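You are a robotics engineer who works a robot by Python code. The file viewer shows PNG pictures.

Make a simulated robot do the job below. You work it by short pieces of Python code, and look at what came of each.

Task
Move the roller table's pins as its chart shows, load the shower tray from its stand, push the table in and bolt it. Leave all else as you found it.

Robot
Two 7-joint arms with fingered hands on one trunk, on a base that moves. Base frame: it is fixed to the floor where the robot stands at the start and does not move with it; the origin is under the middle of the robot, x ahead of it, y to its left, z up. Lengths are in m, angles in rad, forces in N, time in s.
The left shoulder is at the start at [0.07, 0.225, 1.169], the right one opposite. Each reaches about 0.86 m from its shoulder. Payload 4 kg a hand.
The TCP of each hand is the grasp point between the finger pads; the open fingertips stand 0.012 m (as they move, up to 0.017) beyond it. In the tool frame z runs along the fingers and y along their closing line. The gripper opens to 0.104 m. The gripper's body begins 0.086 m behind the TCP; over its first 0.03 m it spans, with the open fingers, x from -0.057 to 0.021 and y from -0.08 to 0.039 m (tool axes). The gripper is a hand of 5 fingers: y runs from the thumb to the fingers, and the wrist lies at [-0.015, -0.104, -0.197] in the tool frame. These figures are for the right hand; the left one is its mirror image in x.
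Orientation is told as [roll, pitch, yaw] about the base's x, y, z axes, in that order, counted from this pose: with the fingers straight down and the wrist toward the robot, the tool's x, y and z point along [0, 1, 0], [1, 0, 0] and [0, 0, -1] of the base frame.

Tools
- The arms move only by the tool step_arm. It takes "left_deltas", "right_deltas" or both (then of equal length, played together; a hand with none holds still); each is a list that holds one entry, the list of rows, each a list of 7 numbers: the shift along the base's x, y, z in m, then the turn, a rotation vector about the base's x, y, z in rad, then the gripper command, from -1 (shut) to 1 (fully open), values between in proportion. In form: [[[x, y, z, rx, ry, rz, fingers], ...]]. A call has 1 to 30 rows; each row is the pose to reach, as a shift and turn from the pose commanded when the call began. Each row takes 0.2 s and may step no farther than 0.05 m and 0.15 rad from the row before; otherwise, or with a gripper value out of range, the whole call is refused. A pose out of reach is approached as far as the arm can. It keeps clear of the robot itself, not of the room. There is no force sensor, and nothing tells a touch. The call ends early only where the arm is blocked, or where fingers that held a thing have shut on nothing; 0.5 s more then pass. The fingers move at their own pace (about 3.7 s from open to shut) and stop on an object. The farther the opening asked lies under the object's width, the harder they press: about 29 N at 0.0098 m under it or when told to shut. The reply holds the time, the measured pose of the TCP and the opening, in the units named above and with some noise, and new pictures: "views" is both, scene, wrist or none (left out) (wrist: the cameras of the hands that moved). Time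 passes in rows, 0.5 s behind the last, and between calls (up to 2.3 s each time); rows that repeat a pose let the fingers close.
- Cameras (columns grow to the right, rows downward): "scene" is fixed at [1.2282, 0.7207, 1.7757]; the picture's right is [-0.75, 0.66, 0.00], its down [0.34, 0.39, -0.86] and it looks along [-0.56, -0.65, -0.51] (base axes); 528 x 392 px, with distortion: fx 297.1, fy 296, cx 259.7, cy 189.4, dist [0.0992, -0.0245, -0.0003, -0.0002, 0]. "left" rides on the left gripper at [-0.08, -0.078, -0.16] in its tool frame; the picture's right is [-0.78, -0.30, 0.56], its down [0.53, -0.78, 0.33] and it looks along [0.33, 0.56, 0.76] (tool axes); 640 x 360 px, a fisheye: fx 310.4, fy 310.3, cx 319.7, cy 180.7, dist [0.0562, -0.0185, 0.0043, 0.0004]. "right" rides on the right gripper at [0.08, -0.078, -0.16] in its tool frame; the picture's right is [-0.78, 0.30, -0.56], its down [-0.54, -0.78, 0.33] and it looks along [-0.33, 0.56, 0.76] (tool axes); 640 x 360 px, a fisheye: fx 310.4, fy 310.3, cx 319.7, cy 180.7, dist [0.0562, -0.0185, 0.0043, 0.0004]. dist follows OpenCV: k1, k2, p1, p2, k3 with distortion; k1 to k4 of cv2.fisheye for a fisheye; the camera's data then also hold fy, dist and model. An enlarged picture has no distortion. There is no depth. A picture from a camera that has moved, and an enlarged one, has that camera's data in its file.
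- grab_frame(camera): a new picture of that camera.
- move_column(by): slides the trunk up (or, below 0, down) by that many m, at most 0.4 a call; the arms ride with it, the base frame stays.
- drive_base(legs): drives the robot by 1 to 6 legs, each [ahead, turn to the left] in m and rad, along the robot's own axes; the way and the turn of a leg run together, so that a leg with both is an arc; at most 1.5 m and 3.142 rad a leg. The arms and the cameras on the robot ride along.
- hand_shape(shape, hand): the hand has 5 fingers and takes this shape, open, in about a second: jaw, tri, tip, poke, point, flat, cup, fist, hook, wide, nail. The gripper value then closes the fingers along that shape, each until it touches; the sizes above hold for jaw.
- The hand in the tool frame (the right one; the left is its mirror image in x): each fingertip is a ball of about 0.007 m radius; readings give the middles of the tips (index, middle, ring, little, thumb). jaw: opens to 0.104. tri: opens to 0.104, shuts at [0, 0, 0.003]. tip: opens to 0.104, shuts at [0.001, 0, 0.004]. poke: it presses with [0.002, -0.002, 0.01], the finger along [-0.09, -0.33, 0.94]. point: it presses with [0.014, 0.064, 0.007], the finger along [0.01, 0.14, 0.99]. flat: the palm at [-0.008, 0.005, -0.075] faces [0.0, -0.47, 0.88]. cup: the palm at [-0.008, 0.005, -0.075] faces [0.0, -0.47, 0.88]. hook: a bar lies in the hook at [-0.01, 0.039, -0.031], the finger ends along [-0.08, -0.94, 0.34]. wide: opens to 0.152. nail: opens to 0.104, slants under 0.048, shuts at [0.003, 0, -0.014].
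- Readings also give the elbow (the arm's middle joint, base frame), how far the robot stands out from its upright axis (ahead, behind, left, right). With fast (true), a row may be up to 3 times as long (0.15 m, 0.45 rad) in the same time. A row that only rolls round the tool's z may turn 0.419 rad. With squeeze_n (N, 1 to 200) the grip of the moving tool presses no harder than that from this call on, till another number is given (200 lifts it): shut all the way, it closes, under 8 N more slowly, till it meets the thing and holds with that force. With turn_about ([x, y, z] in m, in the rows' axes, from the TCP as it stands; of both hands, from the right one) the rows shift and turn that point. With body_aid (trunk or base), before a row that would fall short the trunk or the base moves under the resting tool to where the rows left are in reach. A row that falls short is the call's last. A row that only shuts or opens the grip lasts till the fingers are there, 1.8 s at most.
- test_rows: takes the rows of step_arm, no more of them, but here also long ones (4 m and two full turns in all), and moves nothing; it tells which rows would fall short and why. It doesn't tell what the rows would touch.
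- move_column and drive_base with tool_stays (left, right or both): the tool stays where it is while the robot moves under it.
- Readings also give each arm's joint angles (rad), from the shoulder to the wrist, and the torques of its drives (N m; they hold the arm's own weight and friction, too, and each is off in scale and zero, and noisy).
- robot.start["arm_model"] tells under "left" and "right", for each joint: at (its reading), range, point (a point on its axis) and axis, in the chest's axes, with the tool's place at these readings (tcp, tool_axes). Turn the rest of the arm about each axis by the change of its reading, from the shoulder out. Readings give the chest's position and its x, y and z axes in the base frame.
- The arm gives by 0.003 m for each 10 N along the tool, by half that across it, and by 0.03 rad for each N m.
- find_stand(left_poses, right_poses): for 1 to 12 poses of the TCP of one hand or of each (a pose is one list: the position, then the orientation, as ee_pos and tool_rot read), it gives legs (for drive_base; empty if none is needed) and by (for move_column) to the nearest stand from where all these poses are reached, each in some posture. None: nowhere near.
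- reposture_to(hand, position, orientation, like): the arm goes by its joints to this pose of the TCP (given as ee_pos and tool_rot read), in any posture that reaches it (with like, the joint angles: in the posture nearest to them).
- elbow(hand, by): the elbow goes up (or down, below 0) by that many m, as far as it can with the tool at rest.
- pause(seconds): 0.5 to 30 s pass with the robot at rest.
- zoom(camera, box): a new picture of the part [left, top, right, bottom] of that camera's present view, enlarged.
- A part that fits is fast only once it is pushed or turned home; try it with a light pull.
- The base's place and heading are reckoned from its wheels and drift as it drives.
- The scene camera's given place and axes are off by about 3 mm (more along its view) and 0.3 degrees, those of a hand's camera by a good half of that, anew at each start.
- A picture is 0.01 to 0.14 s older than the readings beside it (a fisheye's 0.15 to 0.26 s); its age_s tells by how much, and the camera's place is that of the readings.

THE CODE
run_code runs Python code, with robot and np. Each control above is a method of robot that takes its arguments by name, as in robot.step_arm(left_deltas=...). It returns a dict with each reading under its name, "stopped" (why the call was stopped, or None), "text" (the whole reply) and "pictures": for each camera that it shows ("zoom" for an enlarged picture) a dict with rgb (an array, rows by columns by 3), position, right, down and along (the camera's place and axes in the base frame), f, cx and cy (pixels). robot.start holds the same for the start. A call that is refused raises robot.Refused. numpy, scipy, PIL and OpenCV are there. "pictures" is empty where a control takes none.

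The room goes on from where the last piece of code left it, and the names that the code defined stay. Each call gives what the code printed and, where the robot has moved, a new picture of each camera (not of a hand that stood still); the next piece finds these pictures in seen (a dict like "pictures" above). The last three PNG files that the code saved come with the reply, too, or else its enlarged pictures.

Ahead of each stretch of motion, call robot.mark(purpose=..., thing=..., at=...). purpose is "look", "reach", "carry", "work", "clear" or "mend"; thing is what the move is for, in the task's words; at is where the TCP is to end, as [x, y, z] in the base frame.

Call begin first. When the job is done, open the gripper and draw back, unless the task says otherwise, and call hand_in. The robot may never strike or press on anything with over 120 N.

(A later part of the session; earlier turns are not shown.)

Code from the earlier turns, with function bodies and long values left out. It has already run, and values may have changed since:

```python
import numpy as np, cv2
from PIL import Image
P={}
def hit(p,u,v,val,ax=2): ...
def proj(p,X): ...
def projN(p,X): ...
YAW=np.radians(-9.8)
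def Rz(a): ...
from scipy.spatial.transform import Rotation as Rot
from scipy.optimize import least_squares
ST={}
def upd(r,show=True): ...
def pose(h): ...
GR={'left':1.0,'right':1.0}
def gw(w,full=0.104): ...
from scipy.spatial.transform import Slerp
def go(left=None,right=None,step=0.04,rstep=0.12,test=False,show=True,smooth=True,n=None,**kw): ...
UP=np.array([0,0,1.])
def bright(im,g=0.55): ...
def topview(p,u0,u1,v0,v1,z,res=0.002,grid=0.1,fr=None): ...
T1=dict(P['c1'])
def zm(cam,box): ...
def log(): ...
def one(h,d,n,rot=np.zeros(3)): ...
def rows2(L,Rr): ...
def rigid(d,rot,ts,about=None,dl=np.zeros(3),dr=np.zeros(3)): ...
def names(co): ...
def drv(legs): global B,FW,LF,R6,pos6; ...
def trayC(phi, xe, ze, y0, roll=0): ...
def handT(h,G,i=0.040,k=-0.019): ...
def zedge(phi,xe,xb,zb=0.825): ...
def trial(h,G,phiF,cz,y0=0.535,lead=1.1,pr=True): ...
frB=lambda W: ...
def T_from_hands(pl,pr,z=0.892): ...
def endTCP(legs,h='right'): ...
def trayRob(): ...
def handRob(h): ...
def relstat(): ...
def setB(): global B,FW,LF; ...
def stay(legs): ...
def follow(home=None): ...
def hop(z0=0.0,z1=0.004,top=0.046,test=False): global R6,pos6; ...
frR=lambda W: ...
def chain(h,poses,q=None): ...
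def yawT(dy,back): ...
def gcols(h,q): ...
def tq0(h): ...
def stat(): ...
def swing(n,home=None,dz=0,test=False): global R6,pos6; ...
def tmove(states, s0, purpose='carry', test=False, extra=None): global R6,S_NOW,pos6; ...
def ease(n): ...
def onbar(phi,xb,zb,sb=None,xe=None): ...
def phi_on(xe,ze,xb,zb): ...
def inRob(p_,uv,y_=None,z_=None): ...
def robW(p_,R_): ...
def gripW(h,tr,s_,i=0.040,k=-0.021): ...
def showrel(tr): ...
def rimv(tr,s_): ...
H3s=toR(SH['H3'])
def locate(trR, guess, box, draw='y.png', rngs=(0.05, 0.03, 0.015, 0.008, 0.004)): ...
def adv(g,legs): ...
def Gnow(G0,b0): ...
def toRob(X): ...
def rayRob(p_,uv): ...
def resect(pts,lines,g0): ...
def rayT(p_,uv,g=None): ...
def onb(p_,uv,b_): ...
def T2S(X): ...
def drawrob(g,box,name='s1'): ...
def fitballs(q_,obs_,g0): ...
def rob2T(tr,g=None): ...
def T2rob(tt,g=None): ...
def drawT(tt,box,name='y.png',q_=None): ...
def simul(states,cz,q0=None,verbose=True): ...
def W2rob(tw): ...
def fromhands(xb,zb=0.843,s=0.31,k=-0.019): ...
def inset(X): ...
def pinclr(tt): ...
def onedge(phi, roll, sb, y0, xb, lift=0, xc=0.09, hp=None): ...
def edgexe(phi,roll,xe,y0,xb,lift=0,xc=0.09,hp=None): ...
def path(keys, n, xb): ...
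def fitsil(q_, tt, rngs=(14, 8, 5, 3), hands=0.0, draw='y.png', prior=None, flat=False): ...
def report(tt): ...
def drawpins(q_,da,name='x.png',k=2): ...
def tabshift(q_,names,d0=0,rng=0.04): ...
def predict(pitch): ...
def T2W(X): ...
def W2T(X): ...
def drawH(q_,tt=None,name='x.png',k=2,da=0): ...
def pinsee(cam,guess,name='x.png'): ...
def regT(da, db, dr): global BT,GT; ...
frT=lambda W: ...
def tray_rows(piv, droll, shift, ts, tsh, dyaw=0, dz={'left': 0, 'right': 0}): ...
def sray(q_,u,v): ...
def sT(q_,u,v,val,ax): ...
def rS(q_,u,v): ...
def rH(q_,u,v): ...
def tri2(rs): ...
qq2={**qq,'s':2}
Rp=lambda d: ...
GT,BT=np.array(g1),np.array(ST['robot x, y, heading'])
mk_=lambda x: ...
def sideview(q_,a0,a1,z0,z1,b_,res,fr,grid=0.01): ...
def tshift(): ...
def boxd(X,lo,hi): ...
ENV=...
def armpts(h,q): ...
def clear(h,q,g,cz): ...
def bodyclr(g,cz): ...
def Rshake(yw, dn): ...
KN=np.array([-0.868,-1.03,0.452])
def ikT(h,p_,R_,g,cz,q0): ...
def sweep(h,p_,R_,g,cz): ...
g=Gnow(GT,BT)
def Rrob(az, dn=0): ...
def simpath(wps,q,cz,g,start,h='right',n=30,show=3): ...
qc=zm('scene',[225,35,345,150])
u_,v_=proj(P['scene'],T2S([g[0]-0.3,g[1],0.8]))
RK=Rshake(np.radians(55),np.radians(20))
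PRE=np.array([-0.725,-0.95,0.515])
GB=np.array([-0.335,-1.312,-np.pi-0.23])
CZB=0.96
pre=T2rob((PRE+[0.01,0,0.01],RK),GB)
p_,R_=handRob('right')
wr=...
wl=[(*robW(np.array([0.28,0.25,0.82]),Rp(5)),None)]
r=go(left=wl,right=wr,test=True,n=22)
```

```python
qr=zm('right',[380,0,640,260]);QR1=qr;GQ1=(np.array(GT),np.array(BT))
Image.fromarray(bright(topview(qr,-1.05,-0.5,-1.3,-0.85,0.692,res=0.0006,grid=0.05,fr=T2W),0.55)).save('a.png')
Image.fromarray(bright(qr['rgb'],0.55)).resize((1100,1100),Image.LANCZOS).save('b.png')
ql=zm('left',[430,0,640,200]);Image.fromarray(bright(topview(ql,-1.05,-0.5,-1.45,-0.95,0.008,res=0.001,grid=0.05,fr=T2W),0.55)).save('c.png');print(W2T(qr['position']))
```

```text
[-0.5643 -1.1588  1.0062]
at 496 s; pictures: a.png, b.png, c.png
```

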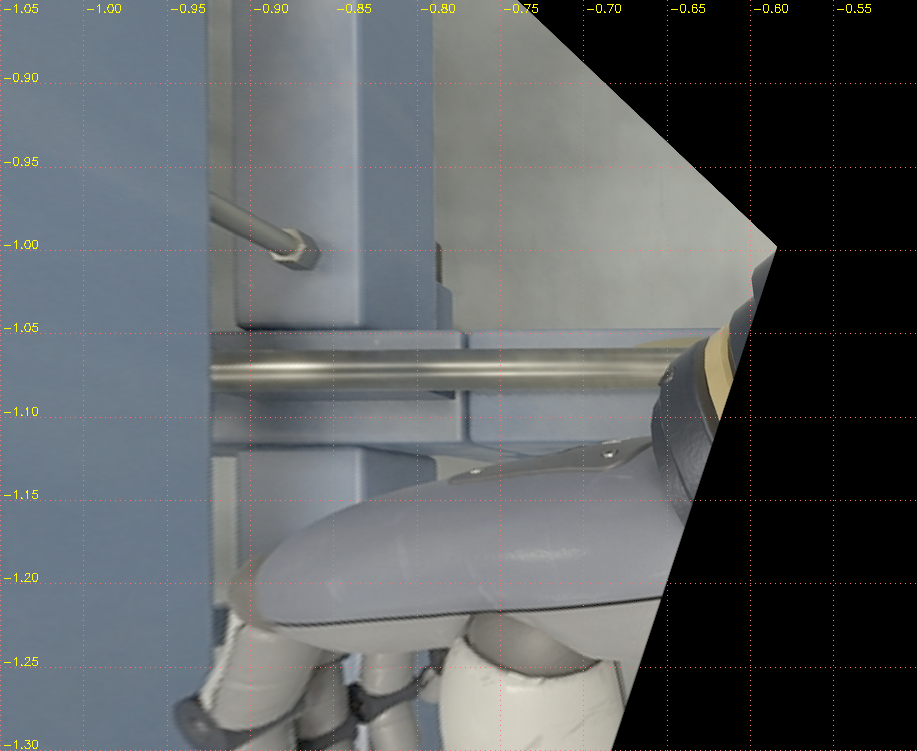

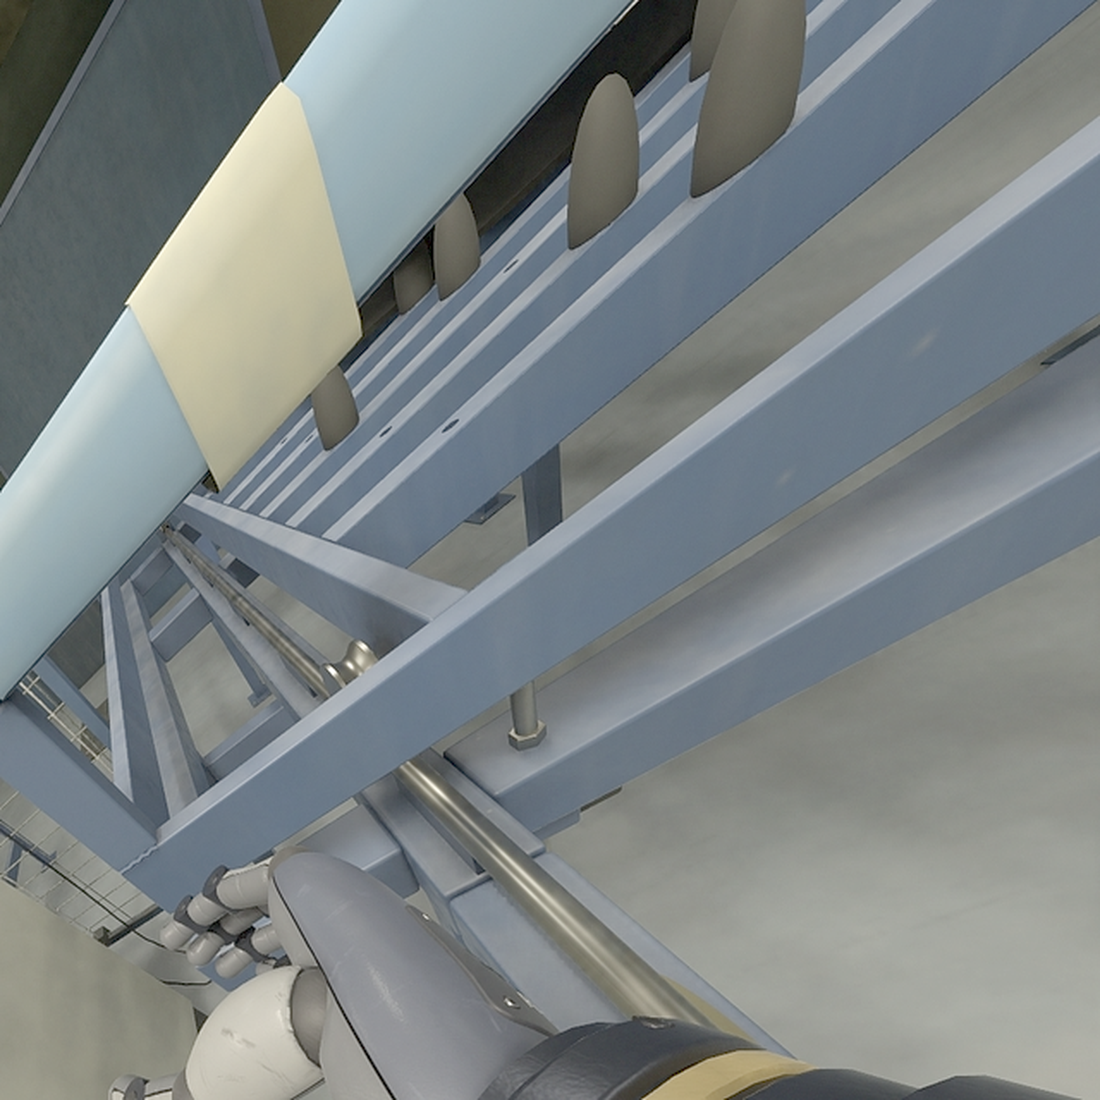

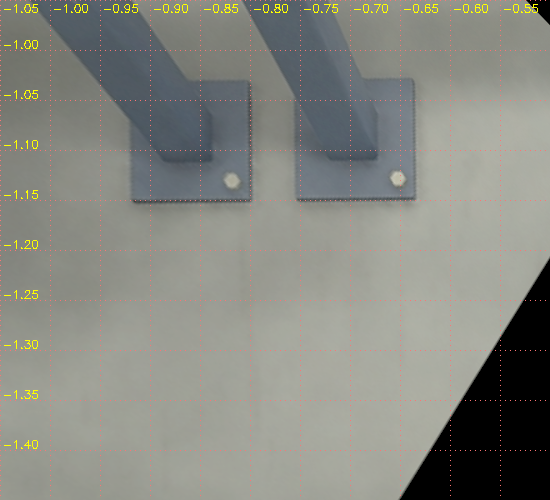

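```python
q2_={**qr,'s':1100/640}
print('stiffener',W2T(hit(q2_,430,622,0.843)),W2T(hit(q2_,470,589,0.843)),'front top',W2T(hit(q2_,600,530,0.843)),W2T(hit(q2_,600,490,0.843)),'far edge',W2T(hit(q2_,122,873,0.843)))
Xo=T2S([0.41,-1.02,0.79]);ims=[]
for k,p in [(k,v) for k,v in globals().items() if isinstance(v,dict) and 'rgb' in v and 'position' in v]+list(P.items()):
    if np.linalg.norm(np.array(p['position'])-P['scene']['position'])<0.1 or (Xo-p['position'])@p['along']<0.05: continue
    u_,v_=projN({**p,'s':1},Xo[None])[0]
    if -20<u_<p['rgb'].shape[1]+20 and -20<v_<p['rgb'].shape[0]+20:
        print(k,np.round(p['position'],2),round(p['f']),round(u_),round(v_));im=cv2.getRectSubPix(p['rgb'],(130,130),(float(u_),float(v_)));ims.append(cv2.resize(bright(im,0.5),(640,640),interpolation=cv2.INTER_CUBIC))
ims=ims[:4]
while len(ims)%2: ims.append(ims[0]*0)
Image.fromarray(np.vstack([np.hstack(ims[i:i+2]) for i in range(0,len(ims),2)])).save('a.png')
u_,v_=projN(seen['right'],T2W([[-2.6,-1.083,0.80]]))[0] if 'right' in seen else (395,30);print(u_,v_)
Image.fromarray(bright(zm('right',[max(0,u_-50),max(0,v_-50),u_+50,max(0,v_-50)+100])['rgb'],0.5)).resize((1100,1100),Image.LANCZOS).save('b.png')
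u_,v_=proj(P['scene'],T2S([-0.835,-0.99,0.70]));qk=zm('scene',[u_-18,v_-14,u_+18,v_+14]);Image.fromarray(bright(qk['rgb'],0.45)).resize((1320,982),Image.LANCZOS).save('c.png')
```

```text
stiffener [-0.8415 -1.0558  0.843 ] [-0.8441 -1.0328  0.843 ] front top [-0.8158 -0.9904  0.843 ] [-0.8451 -0.971   0.843 ] far edge [-0.818  -1.2947  0.843 ]
p [-2.4  -1.07  1.07] 310 25 347
T1 [-1.04 -1.38  1.16] 232 3 466
b2_ [-0.94 -0.62  0.72] 594 417 -17
l1 [-0.94 -0.62  0.72] 594 417 -17
r1 [-2.14 -0.41  0.72] 612 229 604
r1_ [-2.14 -0.41  0.72] 612 229 604
l1 [-0.94 -0.62  0.72] 594 417 -17
r1 [-2.14 -0.41  0.72] 612 229 604
311.06386006791377 -67.32417219393332
at 496 s; pictures: a.png, b.png, c.png
```

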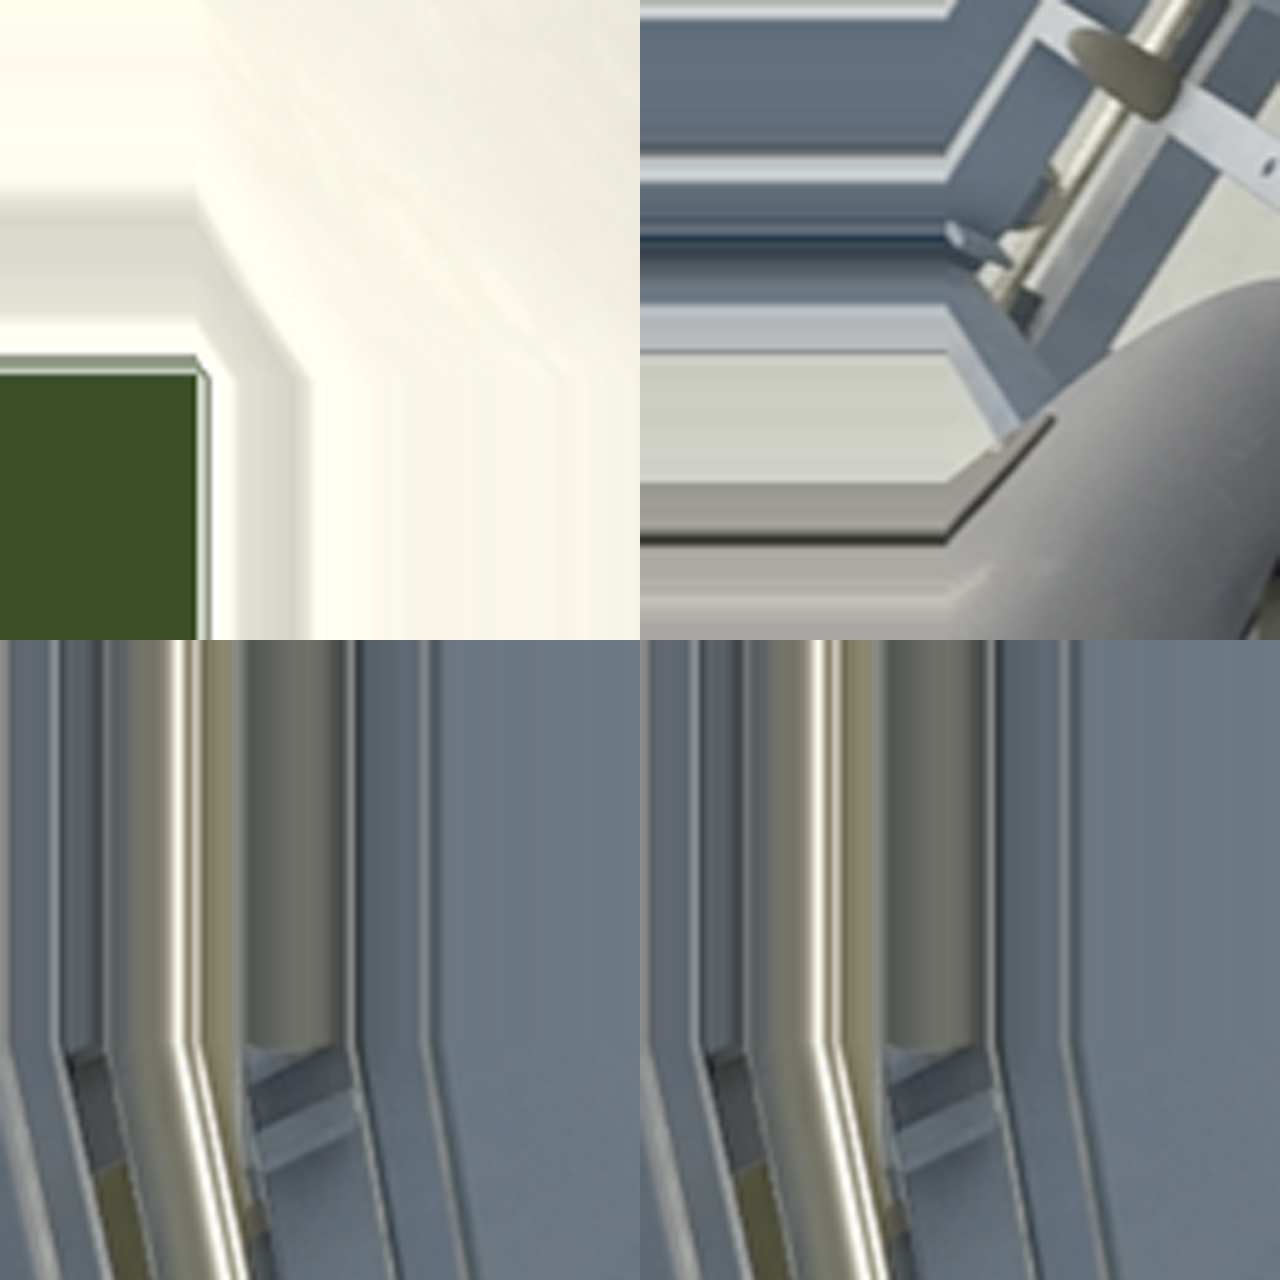

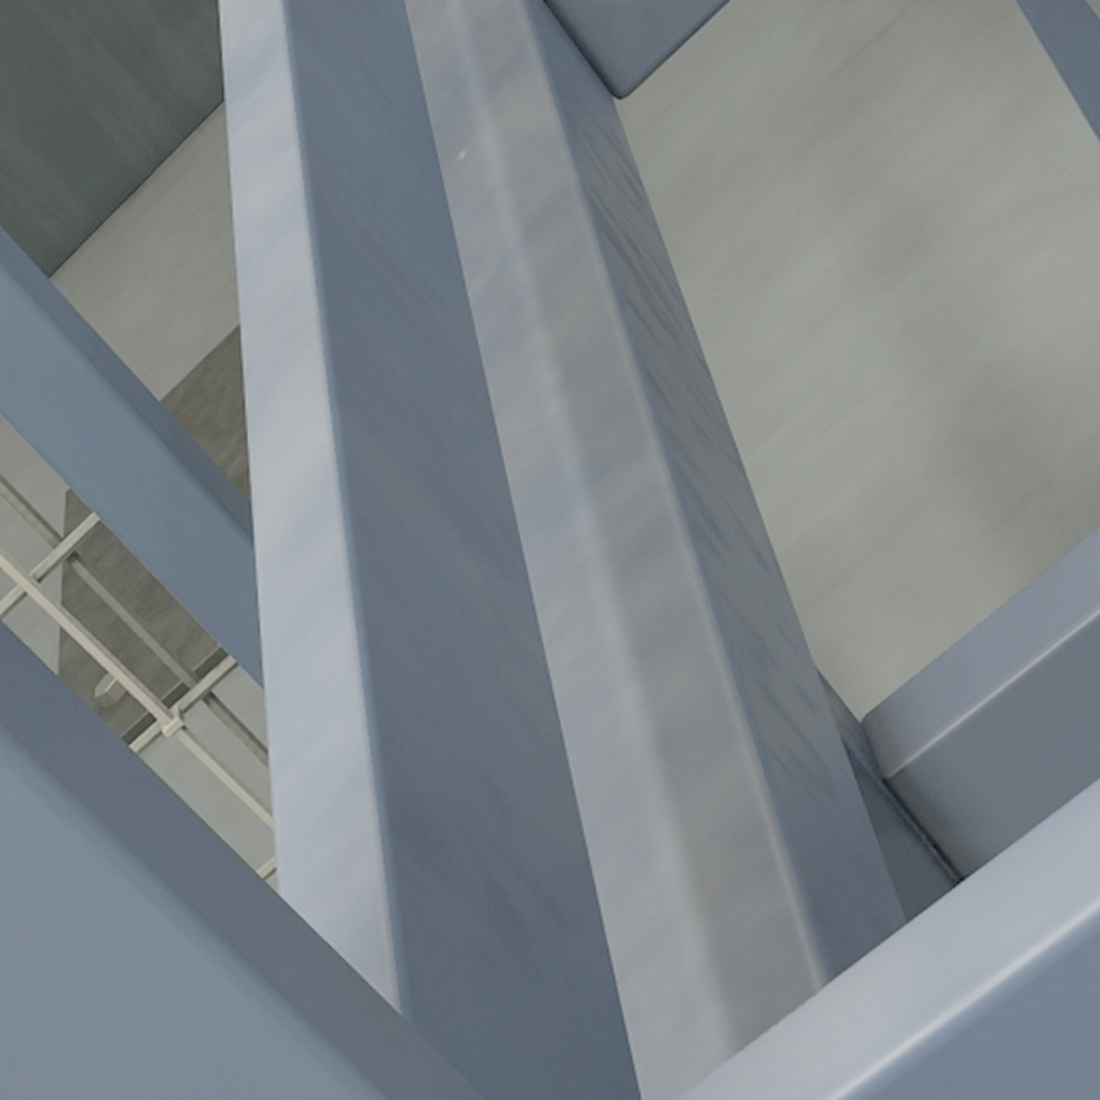

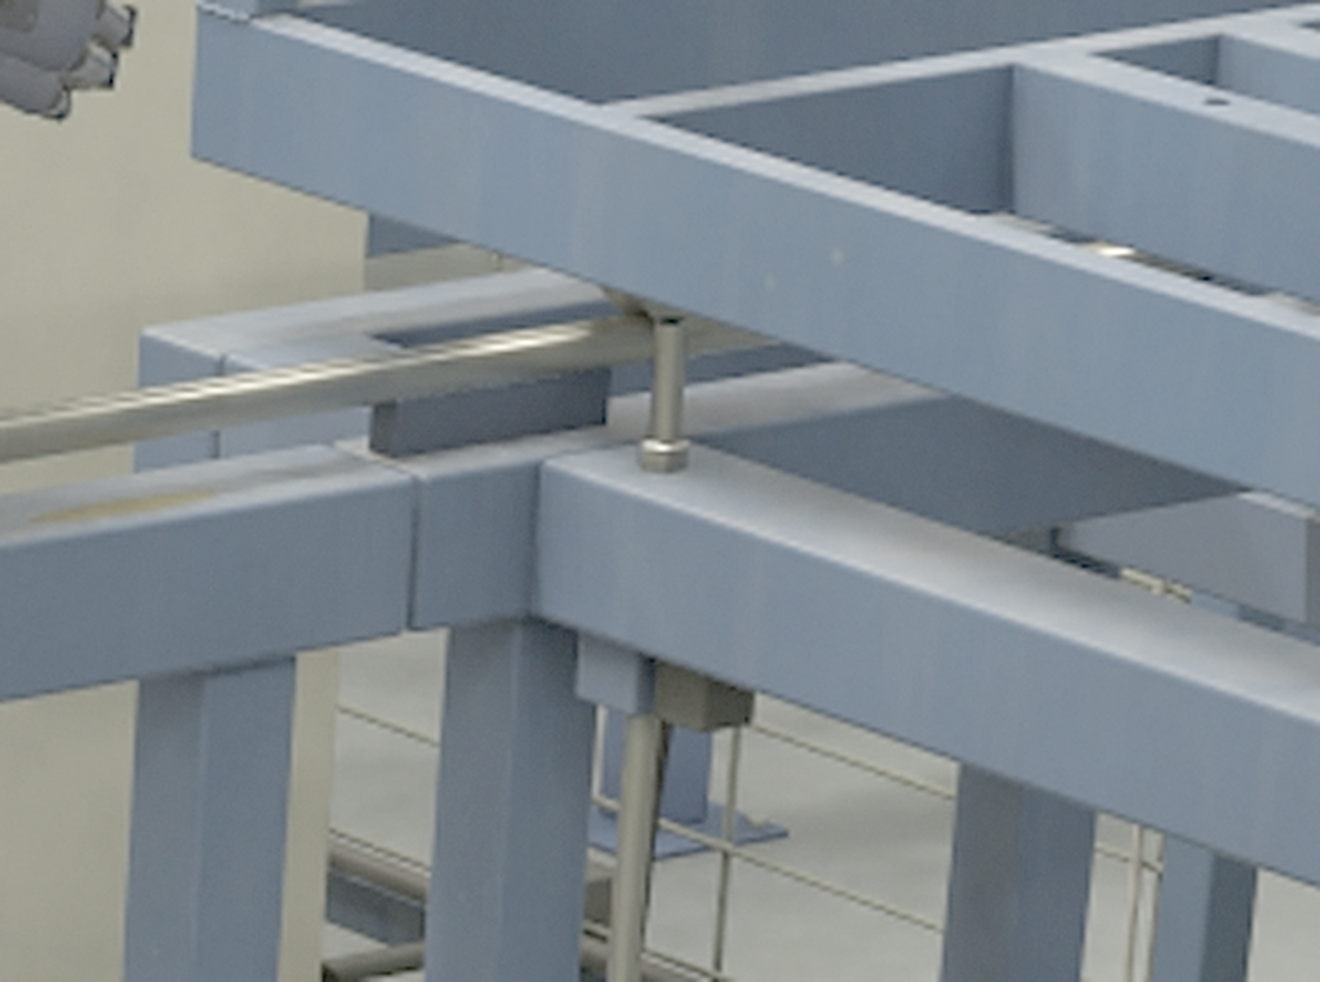

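```python
Image.fromarray(bright(topview({**T1,'s':1},0.15,0.6,-1.25,-0.8,0.775,res=0.0006,grid=0.05,fr=T2S),0.55)).save('a.png')
Image.fromarray(bright(T1['rgb'][410:510,0:80],0.55)).resize((800,1000),Image.LANCZOS).save('b.png');print(Rz(-YAW)@T1['position']-H3s)
Image.fromarray(bright(qr['rgb'][250:400,50:240],0.55)).resize((1140,900),Image.LANCZOS).save('c.png')
```

```text
[0.1642 0.0203 1.1602]
at 496 s; pictures: a.png, b.png, c.png
```

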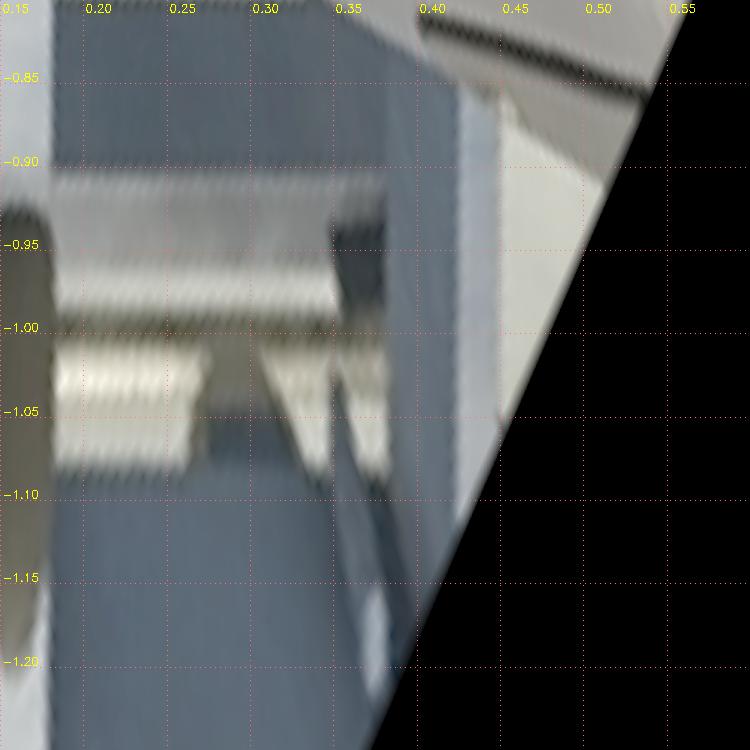

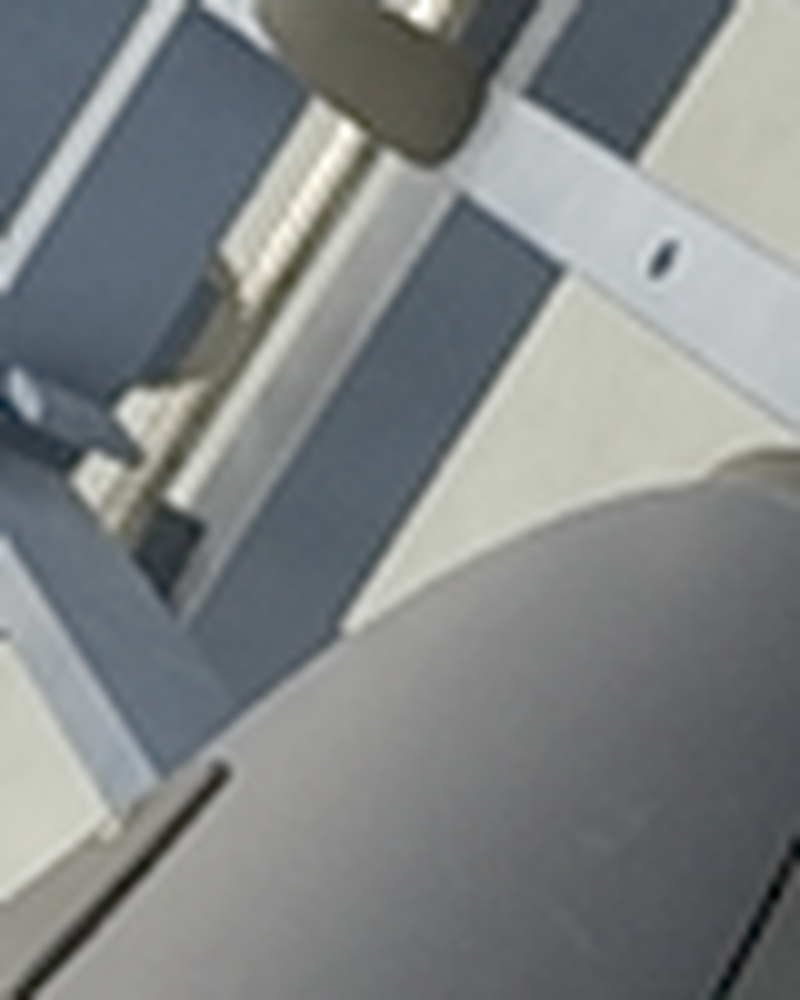

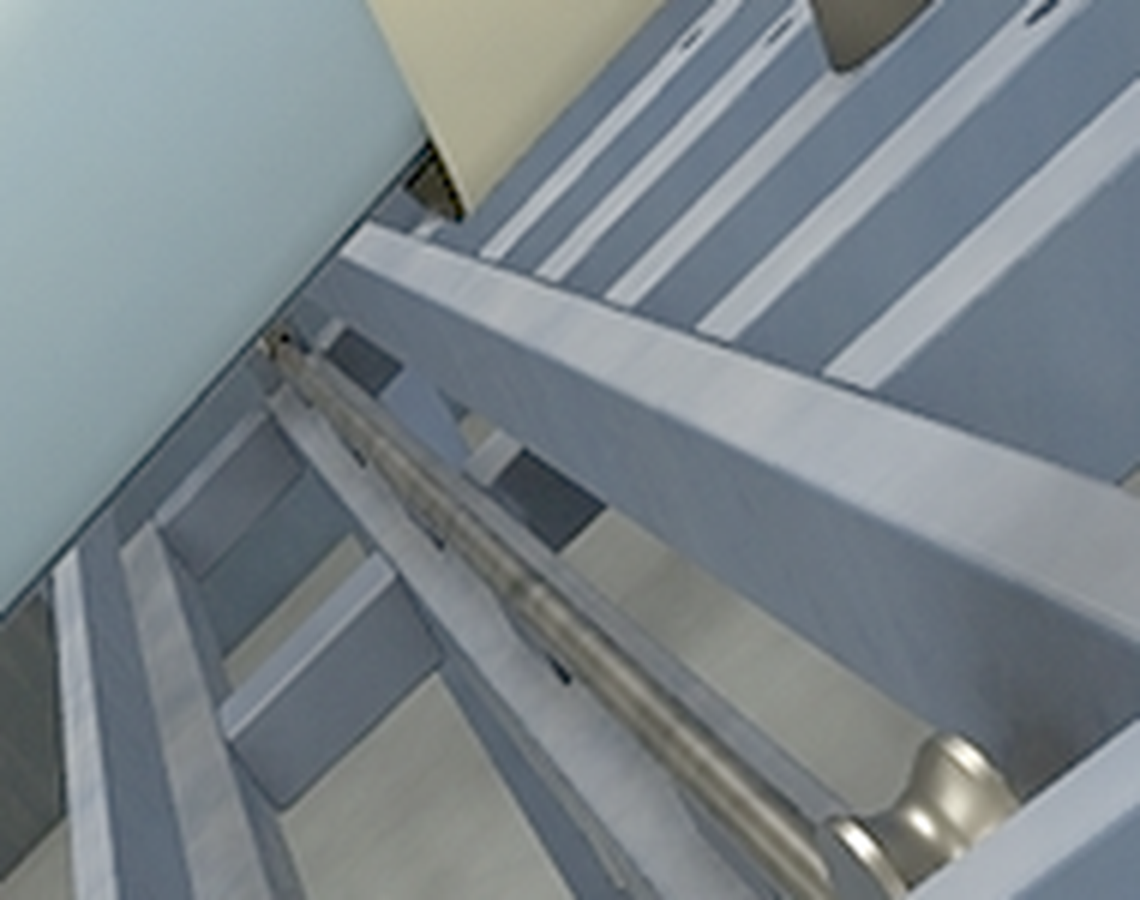

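```python
v=np.array([-0.869,-1.001,0])-Rz(0.004)@np.array([-0.868,-1.026,0]);regT(v[0],v[1],0.004)
g=Gnow(GT,BT);mk_=lambda x:[[0,x[0]],[x[1],0],[0.08,GB[2]-g[2]-x[0]]]
r=least_squares(lambda x:(adv(g,mk_(x))-GB)[:2],[-1.1,0.15]);legs=mk_(r.x);print(legs)
qL,qR=[np.array(ST[h+'_joint angles']) for h in ('left','right')]
for i in range(3):
    for t in (0.5,1): g_=adv(g,legs[:i]+[[legs[i][0]*t,legs[i][1]*t]]);print(g_,clear('left',qL,g_,1.301),clear('right',qR,g_,1.301),bodyclr(g_,1.301))
print(clear('left',qL,g_,0.96),clear('right',qR,g_,0.96))
robot.mark(purpose="reach",thing="bolt's knob",at=endTCP(legs))
drv(legs);g=Gnow(GT,BT);print(g-GB,W2T(pose('right')[0]))
u_,v_=proj(P['scene'],T2S([g[0]-0.2,g[1],0.75]));drawrob(g,[u_-70,v_-55,u_+70,v_+55])
qr=zm('right',[250,0,560,250]);Image.fromarray(bright(topview(qr,-1.05,-0.5,-1.3,-0.85,0.692,res=0.0006,grid=0.05,fr=T2W),0.55)).save('a.png')
```

```text
robot in table [-0.2119 -1.5463 -1.5727]
[[0, np.float64(-1.2242761277348793)], [np.float64(0.19470251966745933), 0], [0.08, np.float64(0.9961822331648627)]]
[-0.2119 -1.5463 -3.7556] (0.074, 'palm', 'console') (0.111, 'palm', 'rail') (np.float64(0.308), 0.288)
[-0.2119 -1.5463 -4.3678] (0.081, 'fore', 'console') (0.107, 'palm', 'rail') (np.float64(0.38), 0.288)
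[-0.2448 -1.4547 -4.3678] (0.117, 'upper', 'console') (0.147, 'fore', 'rail') (np.float64(0.344), 0.205)
[-0.2777 -1.3631 -4.3678] (0.133, 'palm', 'rail') (0.189, 'fore', 'rail') (np.float64(0.253), 0.129)
[-0.2999 -1.3302 -3.8697] (0.091, 'fore', 'console') (0.274, 'fore', 'rail') (np.float64(0.17), 0.094)
[-0.335  -1.312  -3.3716] (0.127, 'fore', 'console') (0.099, 'palm', 'handle') (np.float64(0.108), 0.055)
(0.113, 'fore', 'console') (0.126, 'upper', 'rail')
t 502.7 stopped None base [-1.789, -2.6105, 2.778] chest [-1.7918, -2.6078, 1.3003]
left [-2.1443, -2.743, 0.8217] [0.001, -0.084, 2.784] w 0.1009 elbow [-1.9929, -3.0787, 1.1381] q [-0.391, 1.082, -0.766, 2.265, -0.438, -0.963, 1.466] tq [1.25, 4.41, 2.78, 5.01, -0.67, 0.2, 0.07]
right [-2.1262, -2.2, 0.8702] [1.264, 0.163, 2.375] w 0.0675 elbow [-1.6917, -2.1018, 1.1373] q [0.005, 1.089, -0.836, 1.637, 0.867, 0.328, 1.518] tq [5.41, 16.25, 3.93, 3.77, -0.02, 1.42, -0.13]
tilt (-0.0001, 0.0003) col [-0.796, 0.144] hands in chest [array([ 0.2818,  0.2511, -0.4787]), array([ 0.457 , -0.2632, -0.4301])]
wrench [array([ 3. , -2.6, -1.4,  0.2,  0.7, -0.1]), array([-0.9, -1.5,  2.7, -0.5,  0.1, -0. ])]
dt 7.2 moved 0.2645 turn -0.209
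[]
[0.0573, 0.0595, 0.0587, 0.0551, -0.0598]
[0.04, 0.0392, 0.0404, 0.0416, -0.0415]
[0.0012 0.0005 0.0191] [-0.7295 -0.9571  0.8702]
at 503 s; pictures: scene, right, left, s1.png, a.png
```

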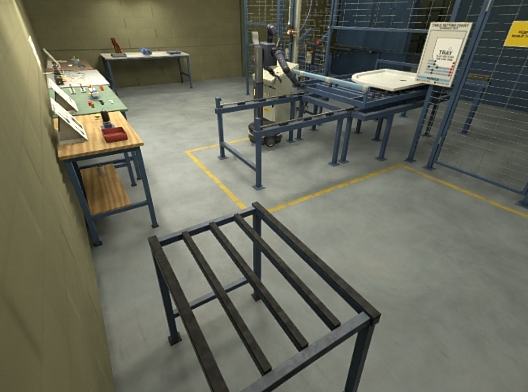

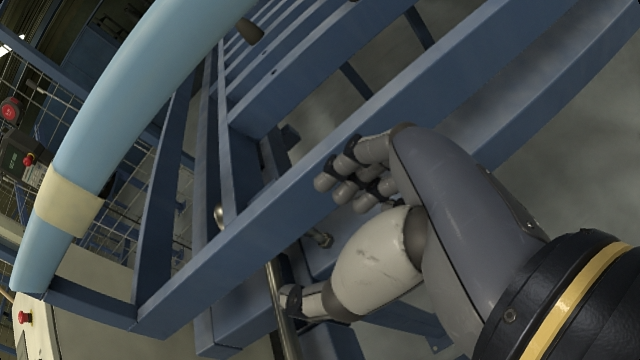

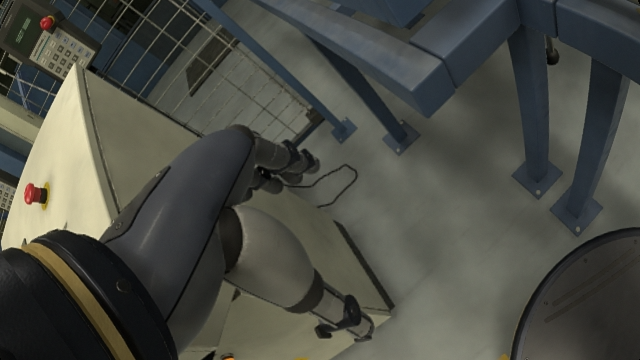

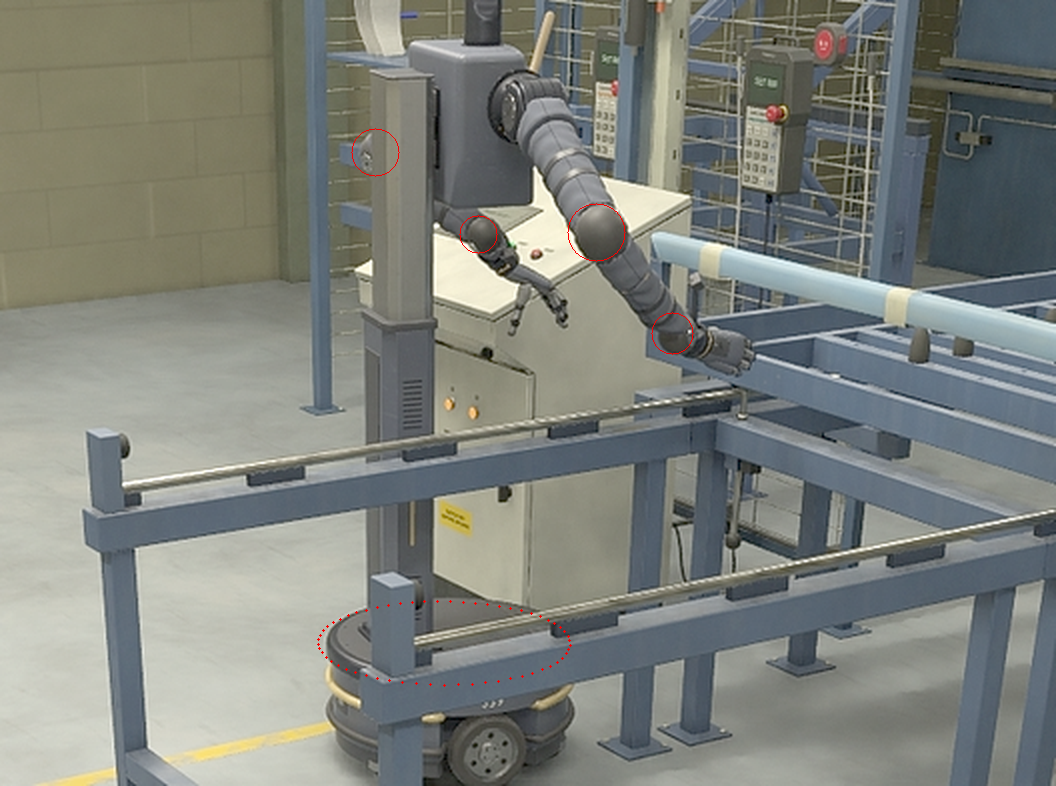

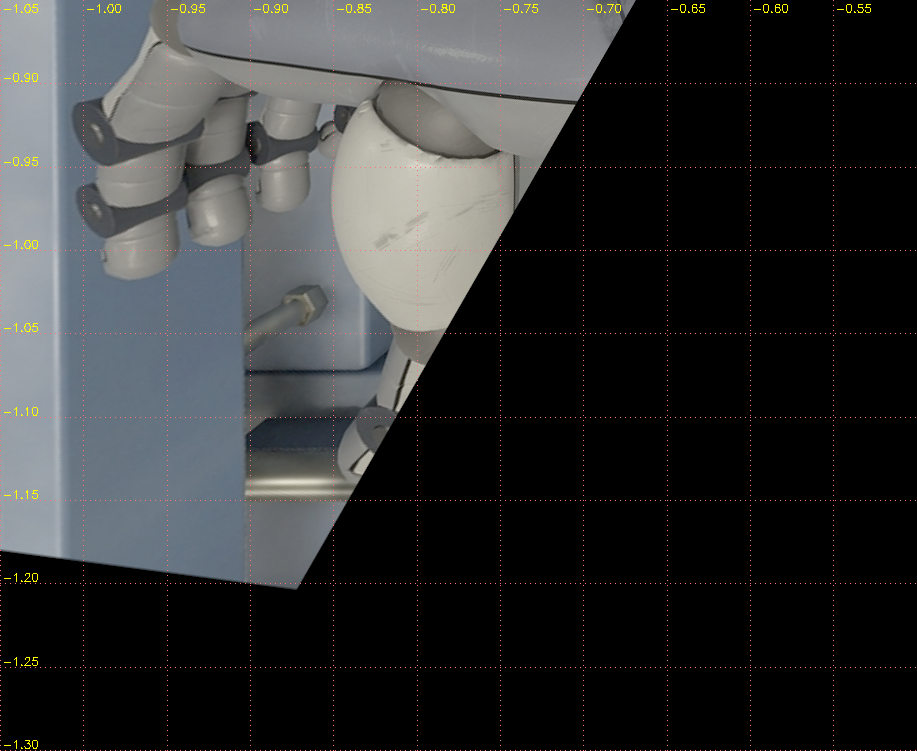

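```python
QL1=zm('left',[520,25,585,90]);Image.fromarray(bright(QL1['rgb'],0.45)).save('b.png')
robot.mark(purpose="reach",thing="bolt's knob",at=[float(x) for x in pose('right')[0]-UP*0.34])
upd(robot.move_column(by=-0.34));log();stat();print(W2T(pose('right')[0]))
QR2=zm('right',[220,130,440,350]);Image.fromarray(bright(QR2['rgb'],0.5)).resize((1280,1280),Image.LANCZOS).save('a.png')
u_,v_=proj(P['scene'],T2S([-0.7,-1.05,0.65]));Image.fromarray(bright(zm('scene',[u_-45,v_-34,u_+45,v_+34])['rgb'],0.5)).resize((1056,786),Image.LANCZOS).save('c.png')
```

```text
t 507.5 stopped None base [-1.7889, -2.6105, 2.778] chest [-1.7915, -2.6087, 0.9607]
left [-2.1437, -2.7437, 0.4818] [-0.001, -0.084, 2.784] w 0.1009 elbow [-1.9915, -3.0792, 0.8024] q [-0.391, 1.082, -0.766, 2.265, -0.438, -0.963, 1.466] tq [1.22, 5.16, 3.06, 5.13, -0.58, 0.21, 0.06]
right [-2.1254, -2.1993, 0.5311] [1.264, 0.163, 2.375] w 0.0675 elbow [-1.6887, -2.1015, 0.7946] q [0.007, 1.089, -0.838, 1.635, 0.867, 0.328, 1.52] tq [5.84, 15.52, 3.59, 3.34, -0.12, 1.47, -0.12]
tilt (0.0001, 0.0) col [-0.456, 0.484] hands in chest [array([ 0.2817,  0.2509, -0.4789]), array([ 0.4573, -0.2647, -0.4296])]
wrench [array([ 2.7, -0.8,  0.3, -0.1,  1. , -0.3]), array([ 1. , -0.9,  0.1, -0.2, -0.2,  0.2])]
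[-0.7288 -0.9563  0.5311]
at 508 s; pictures: scene, right, left, b.png, a.png, c.png
```

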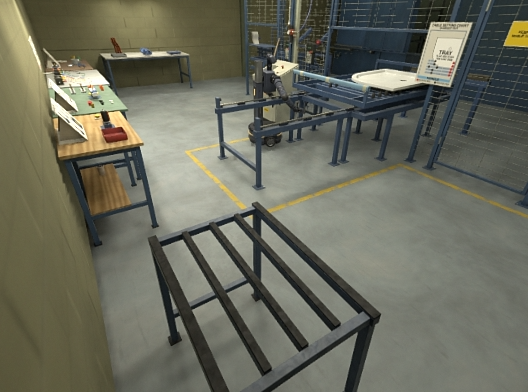

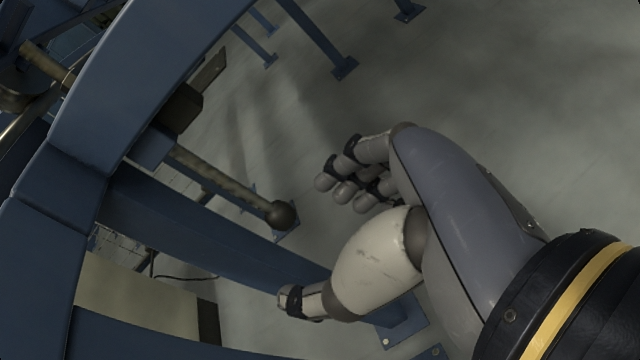

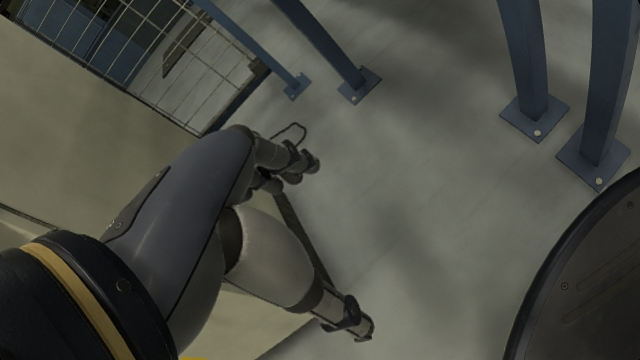

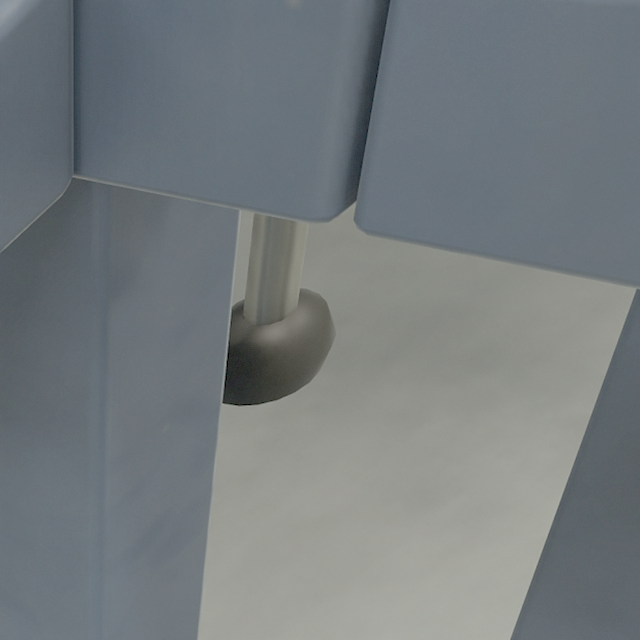

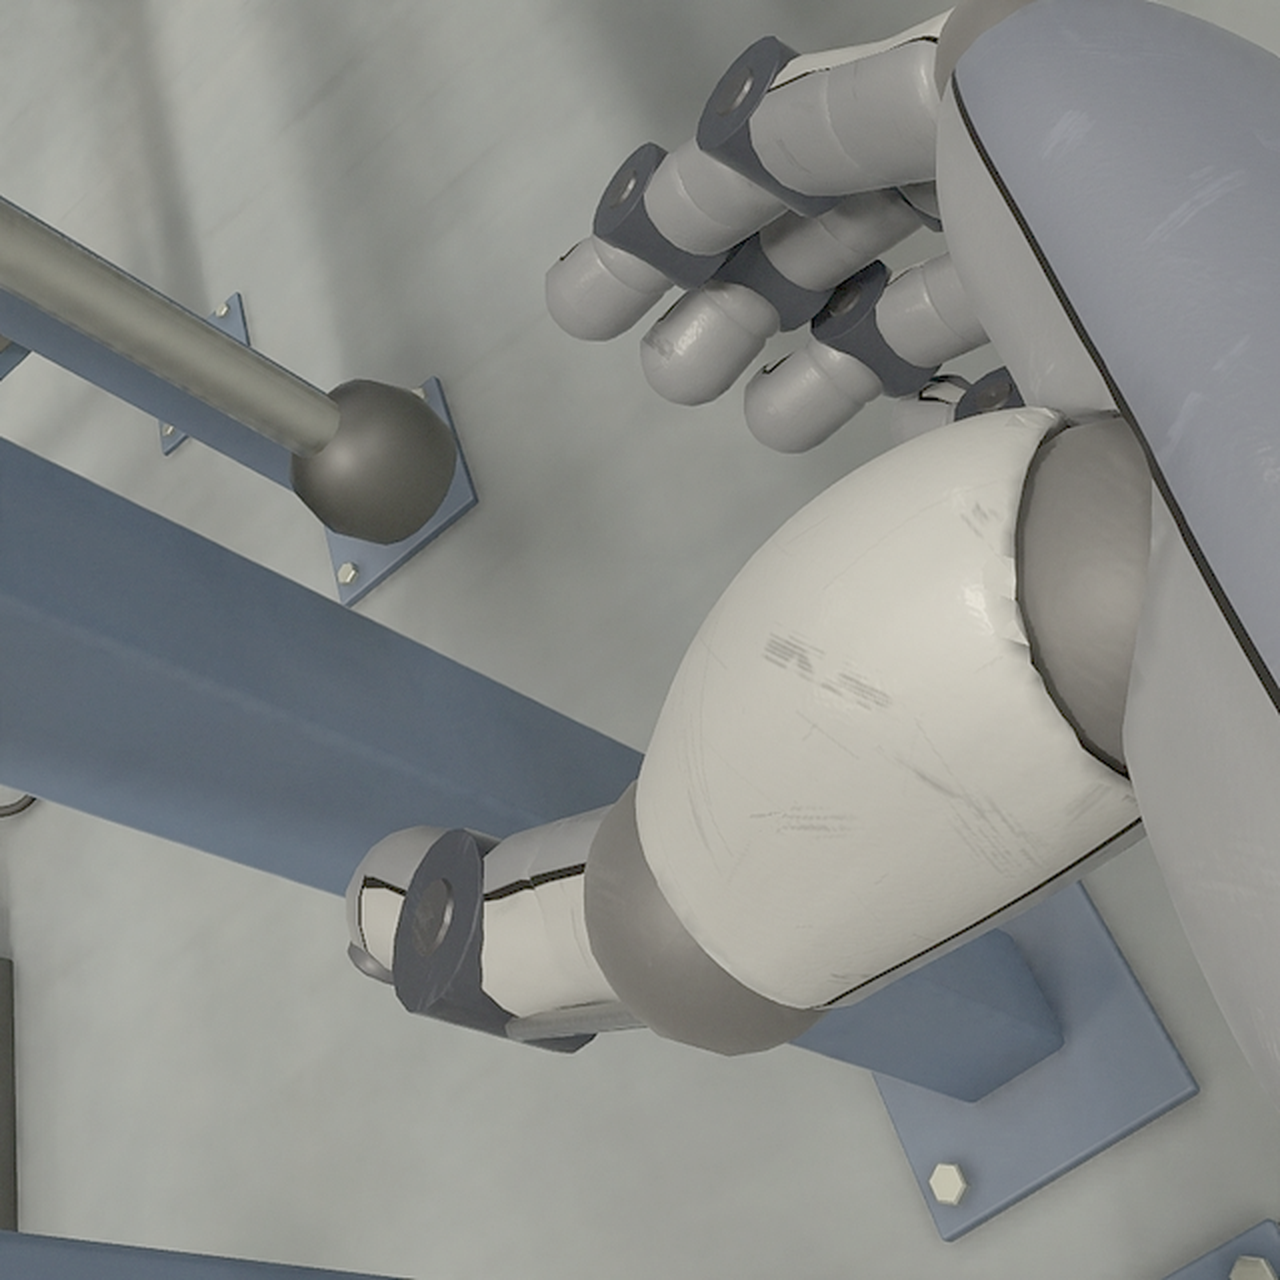

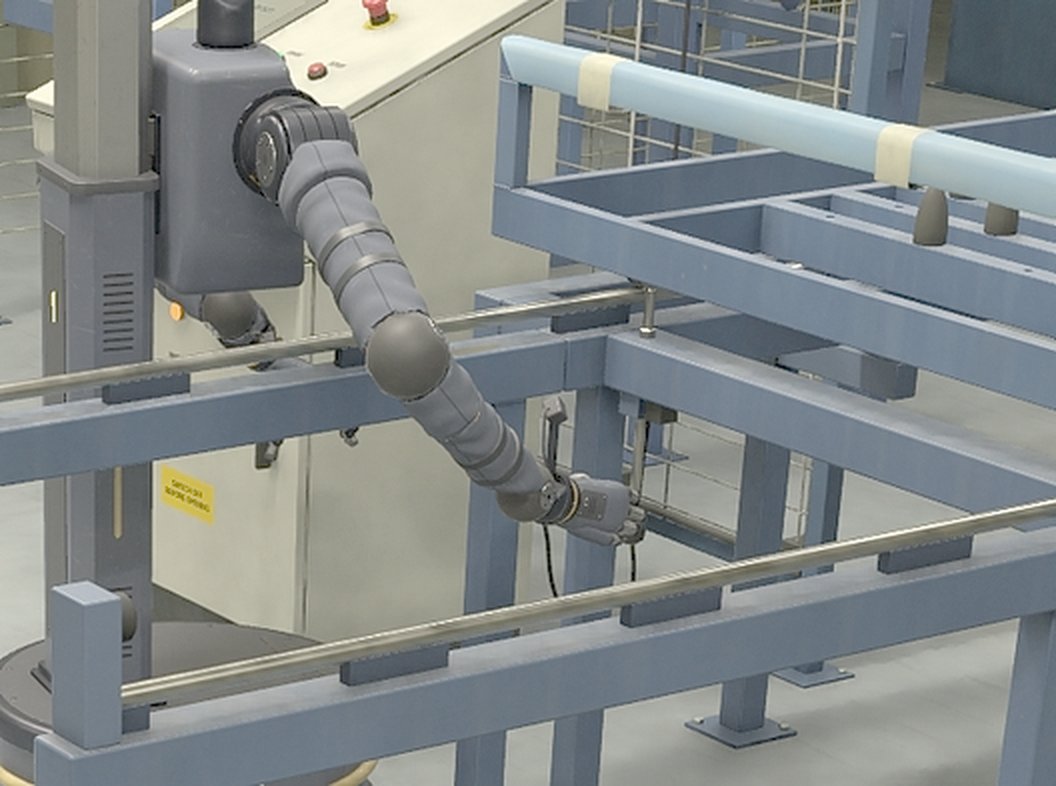

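```python
KN,e_=tri2([rH({**QR2,'s':2},373,460),rH(QL1,270,346)]);print(KN,e_,'dia',163/2/QR2['f']*((T2W(KN)-QR2['position'])@QR2['along']))
QT=zm('right',[0,0,130,130]);Image.fromarray(bright(QT['rgb'],0.45)).resize((1100,1100),Image.LANCZOS).save('a.png')
P['right']=robot.grab_frame(camera='right')['pictures']['right']
def look(p,X,fov=0.5,n=900):
    c=np.array(p['position']);d=X-c;d/=np.linalg.norm(d);r_=np.cross(d,UP);r_/=np.linalg.norm(r_);dn=np.cross(d,r_);u,v=np.meshgrid(*[np.linspace(-fov/2,fov/2,n)]*2)
    uv=projN({**p,'s':1},(c+d+u[...,None]*r_+v[...,None]*dn).reshape(-1,3)).reshape(n,n,2).astype(np.float32);return cv2.remap(p['rgb'],uv[...,0],uv[...,1],cv2.INTER_CUBIC)
Image.fromarray(bright(look(P['right'],T2W([KN[0],KN[1],0.75]),0.7),0.45)).save('b.png');print(W2T(P['right']['position']))
```

```text
[-0.8618 -1.0322  0.4479] [0.0, 0.0] dia 0.03703853267251495
[-0.6099 -0.8839  0.6667]
at 508 s; pictures: a.png, b.png
```

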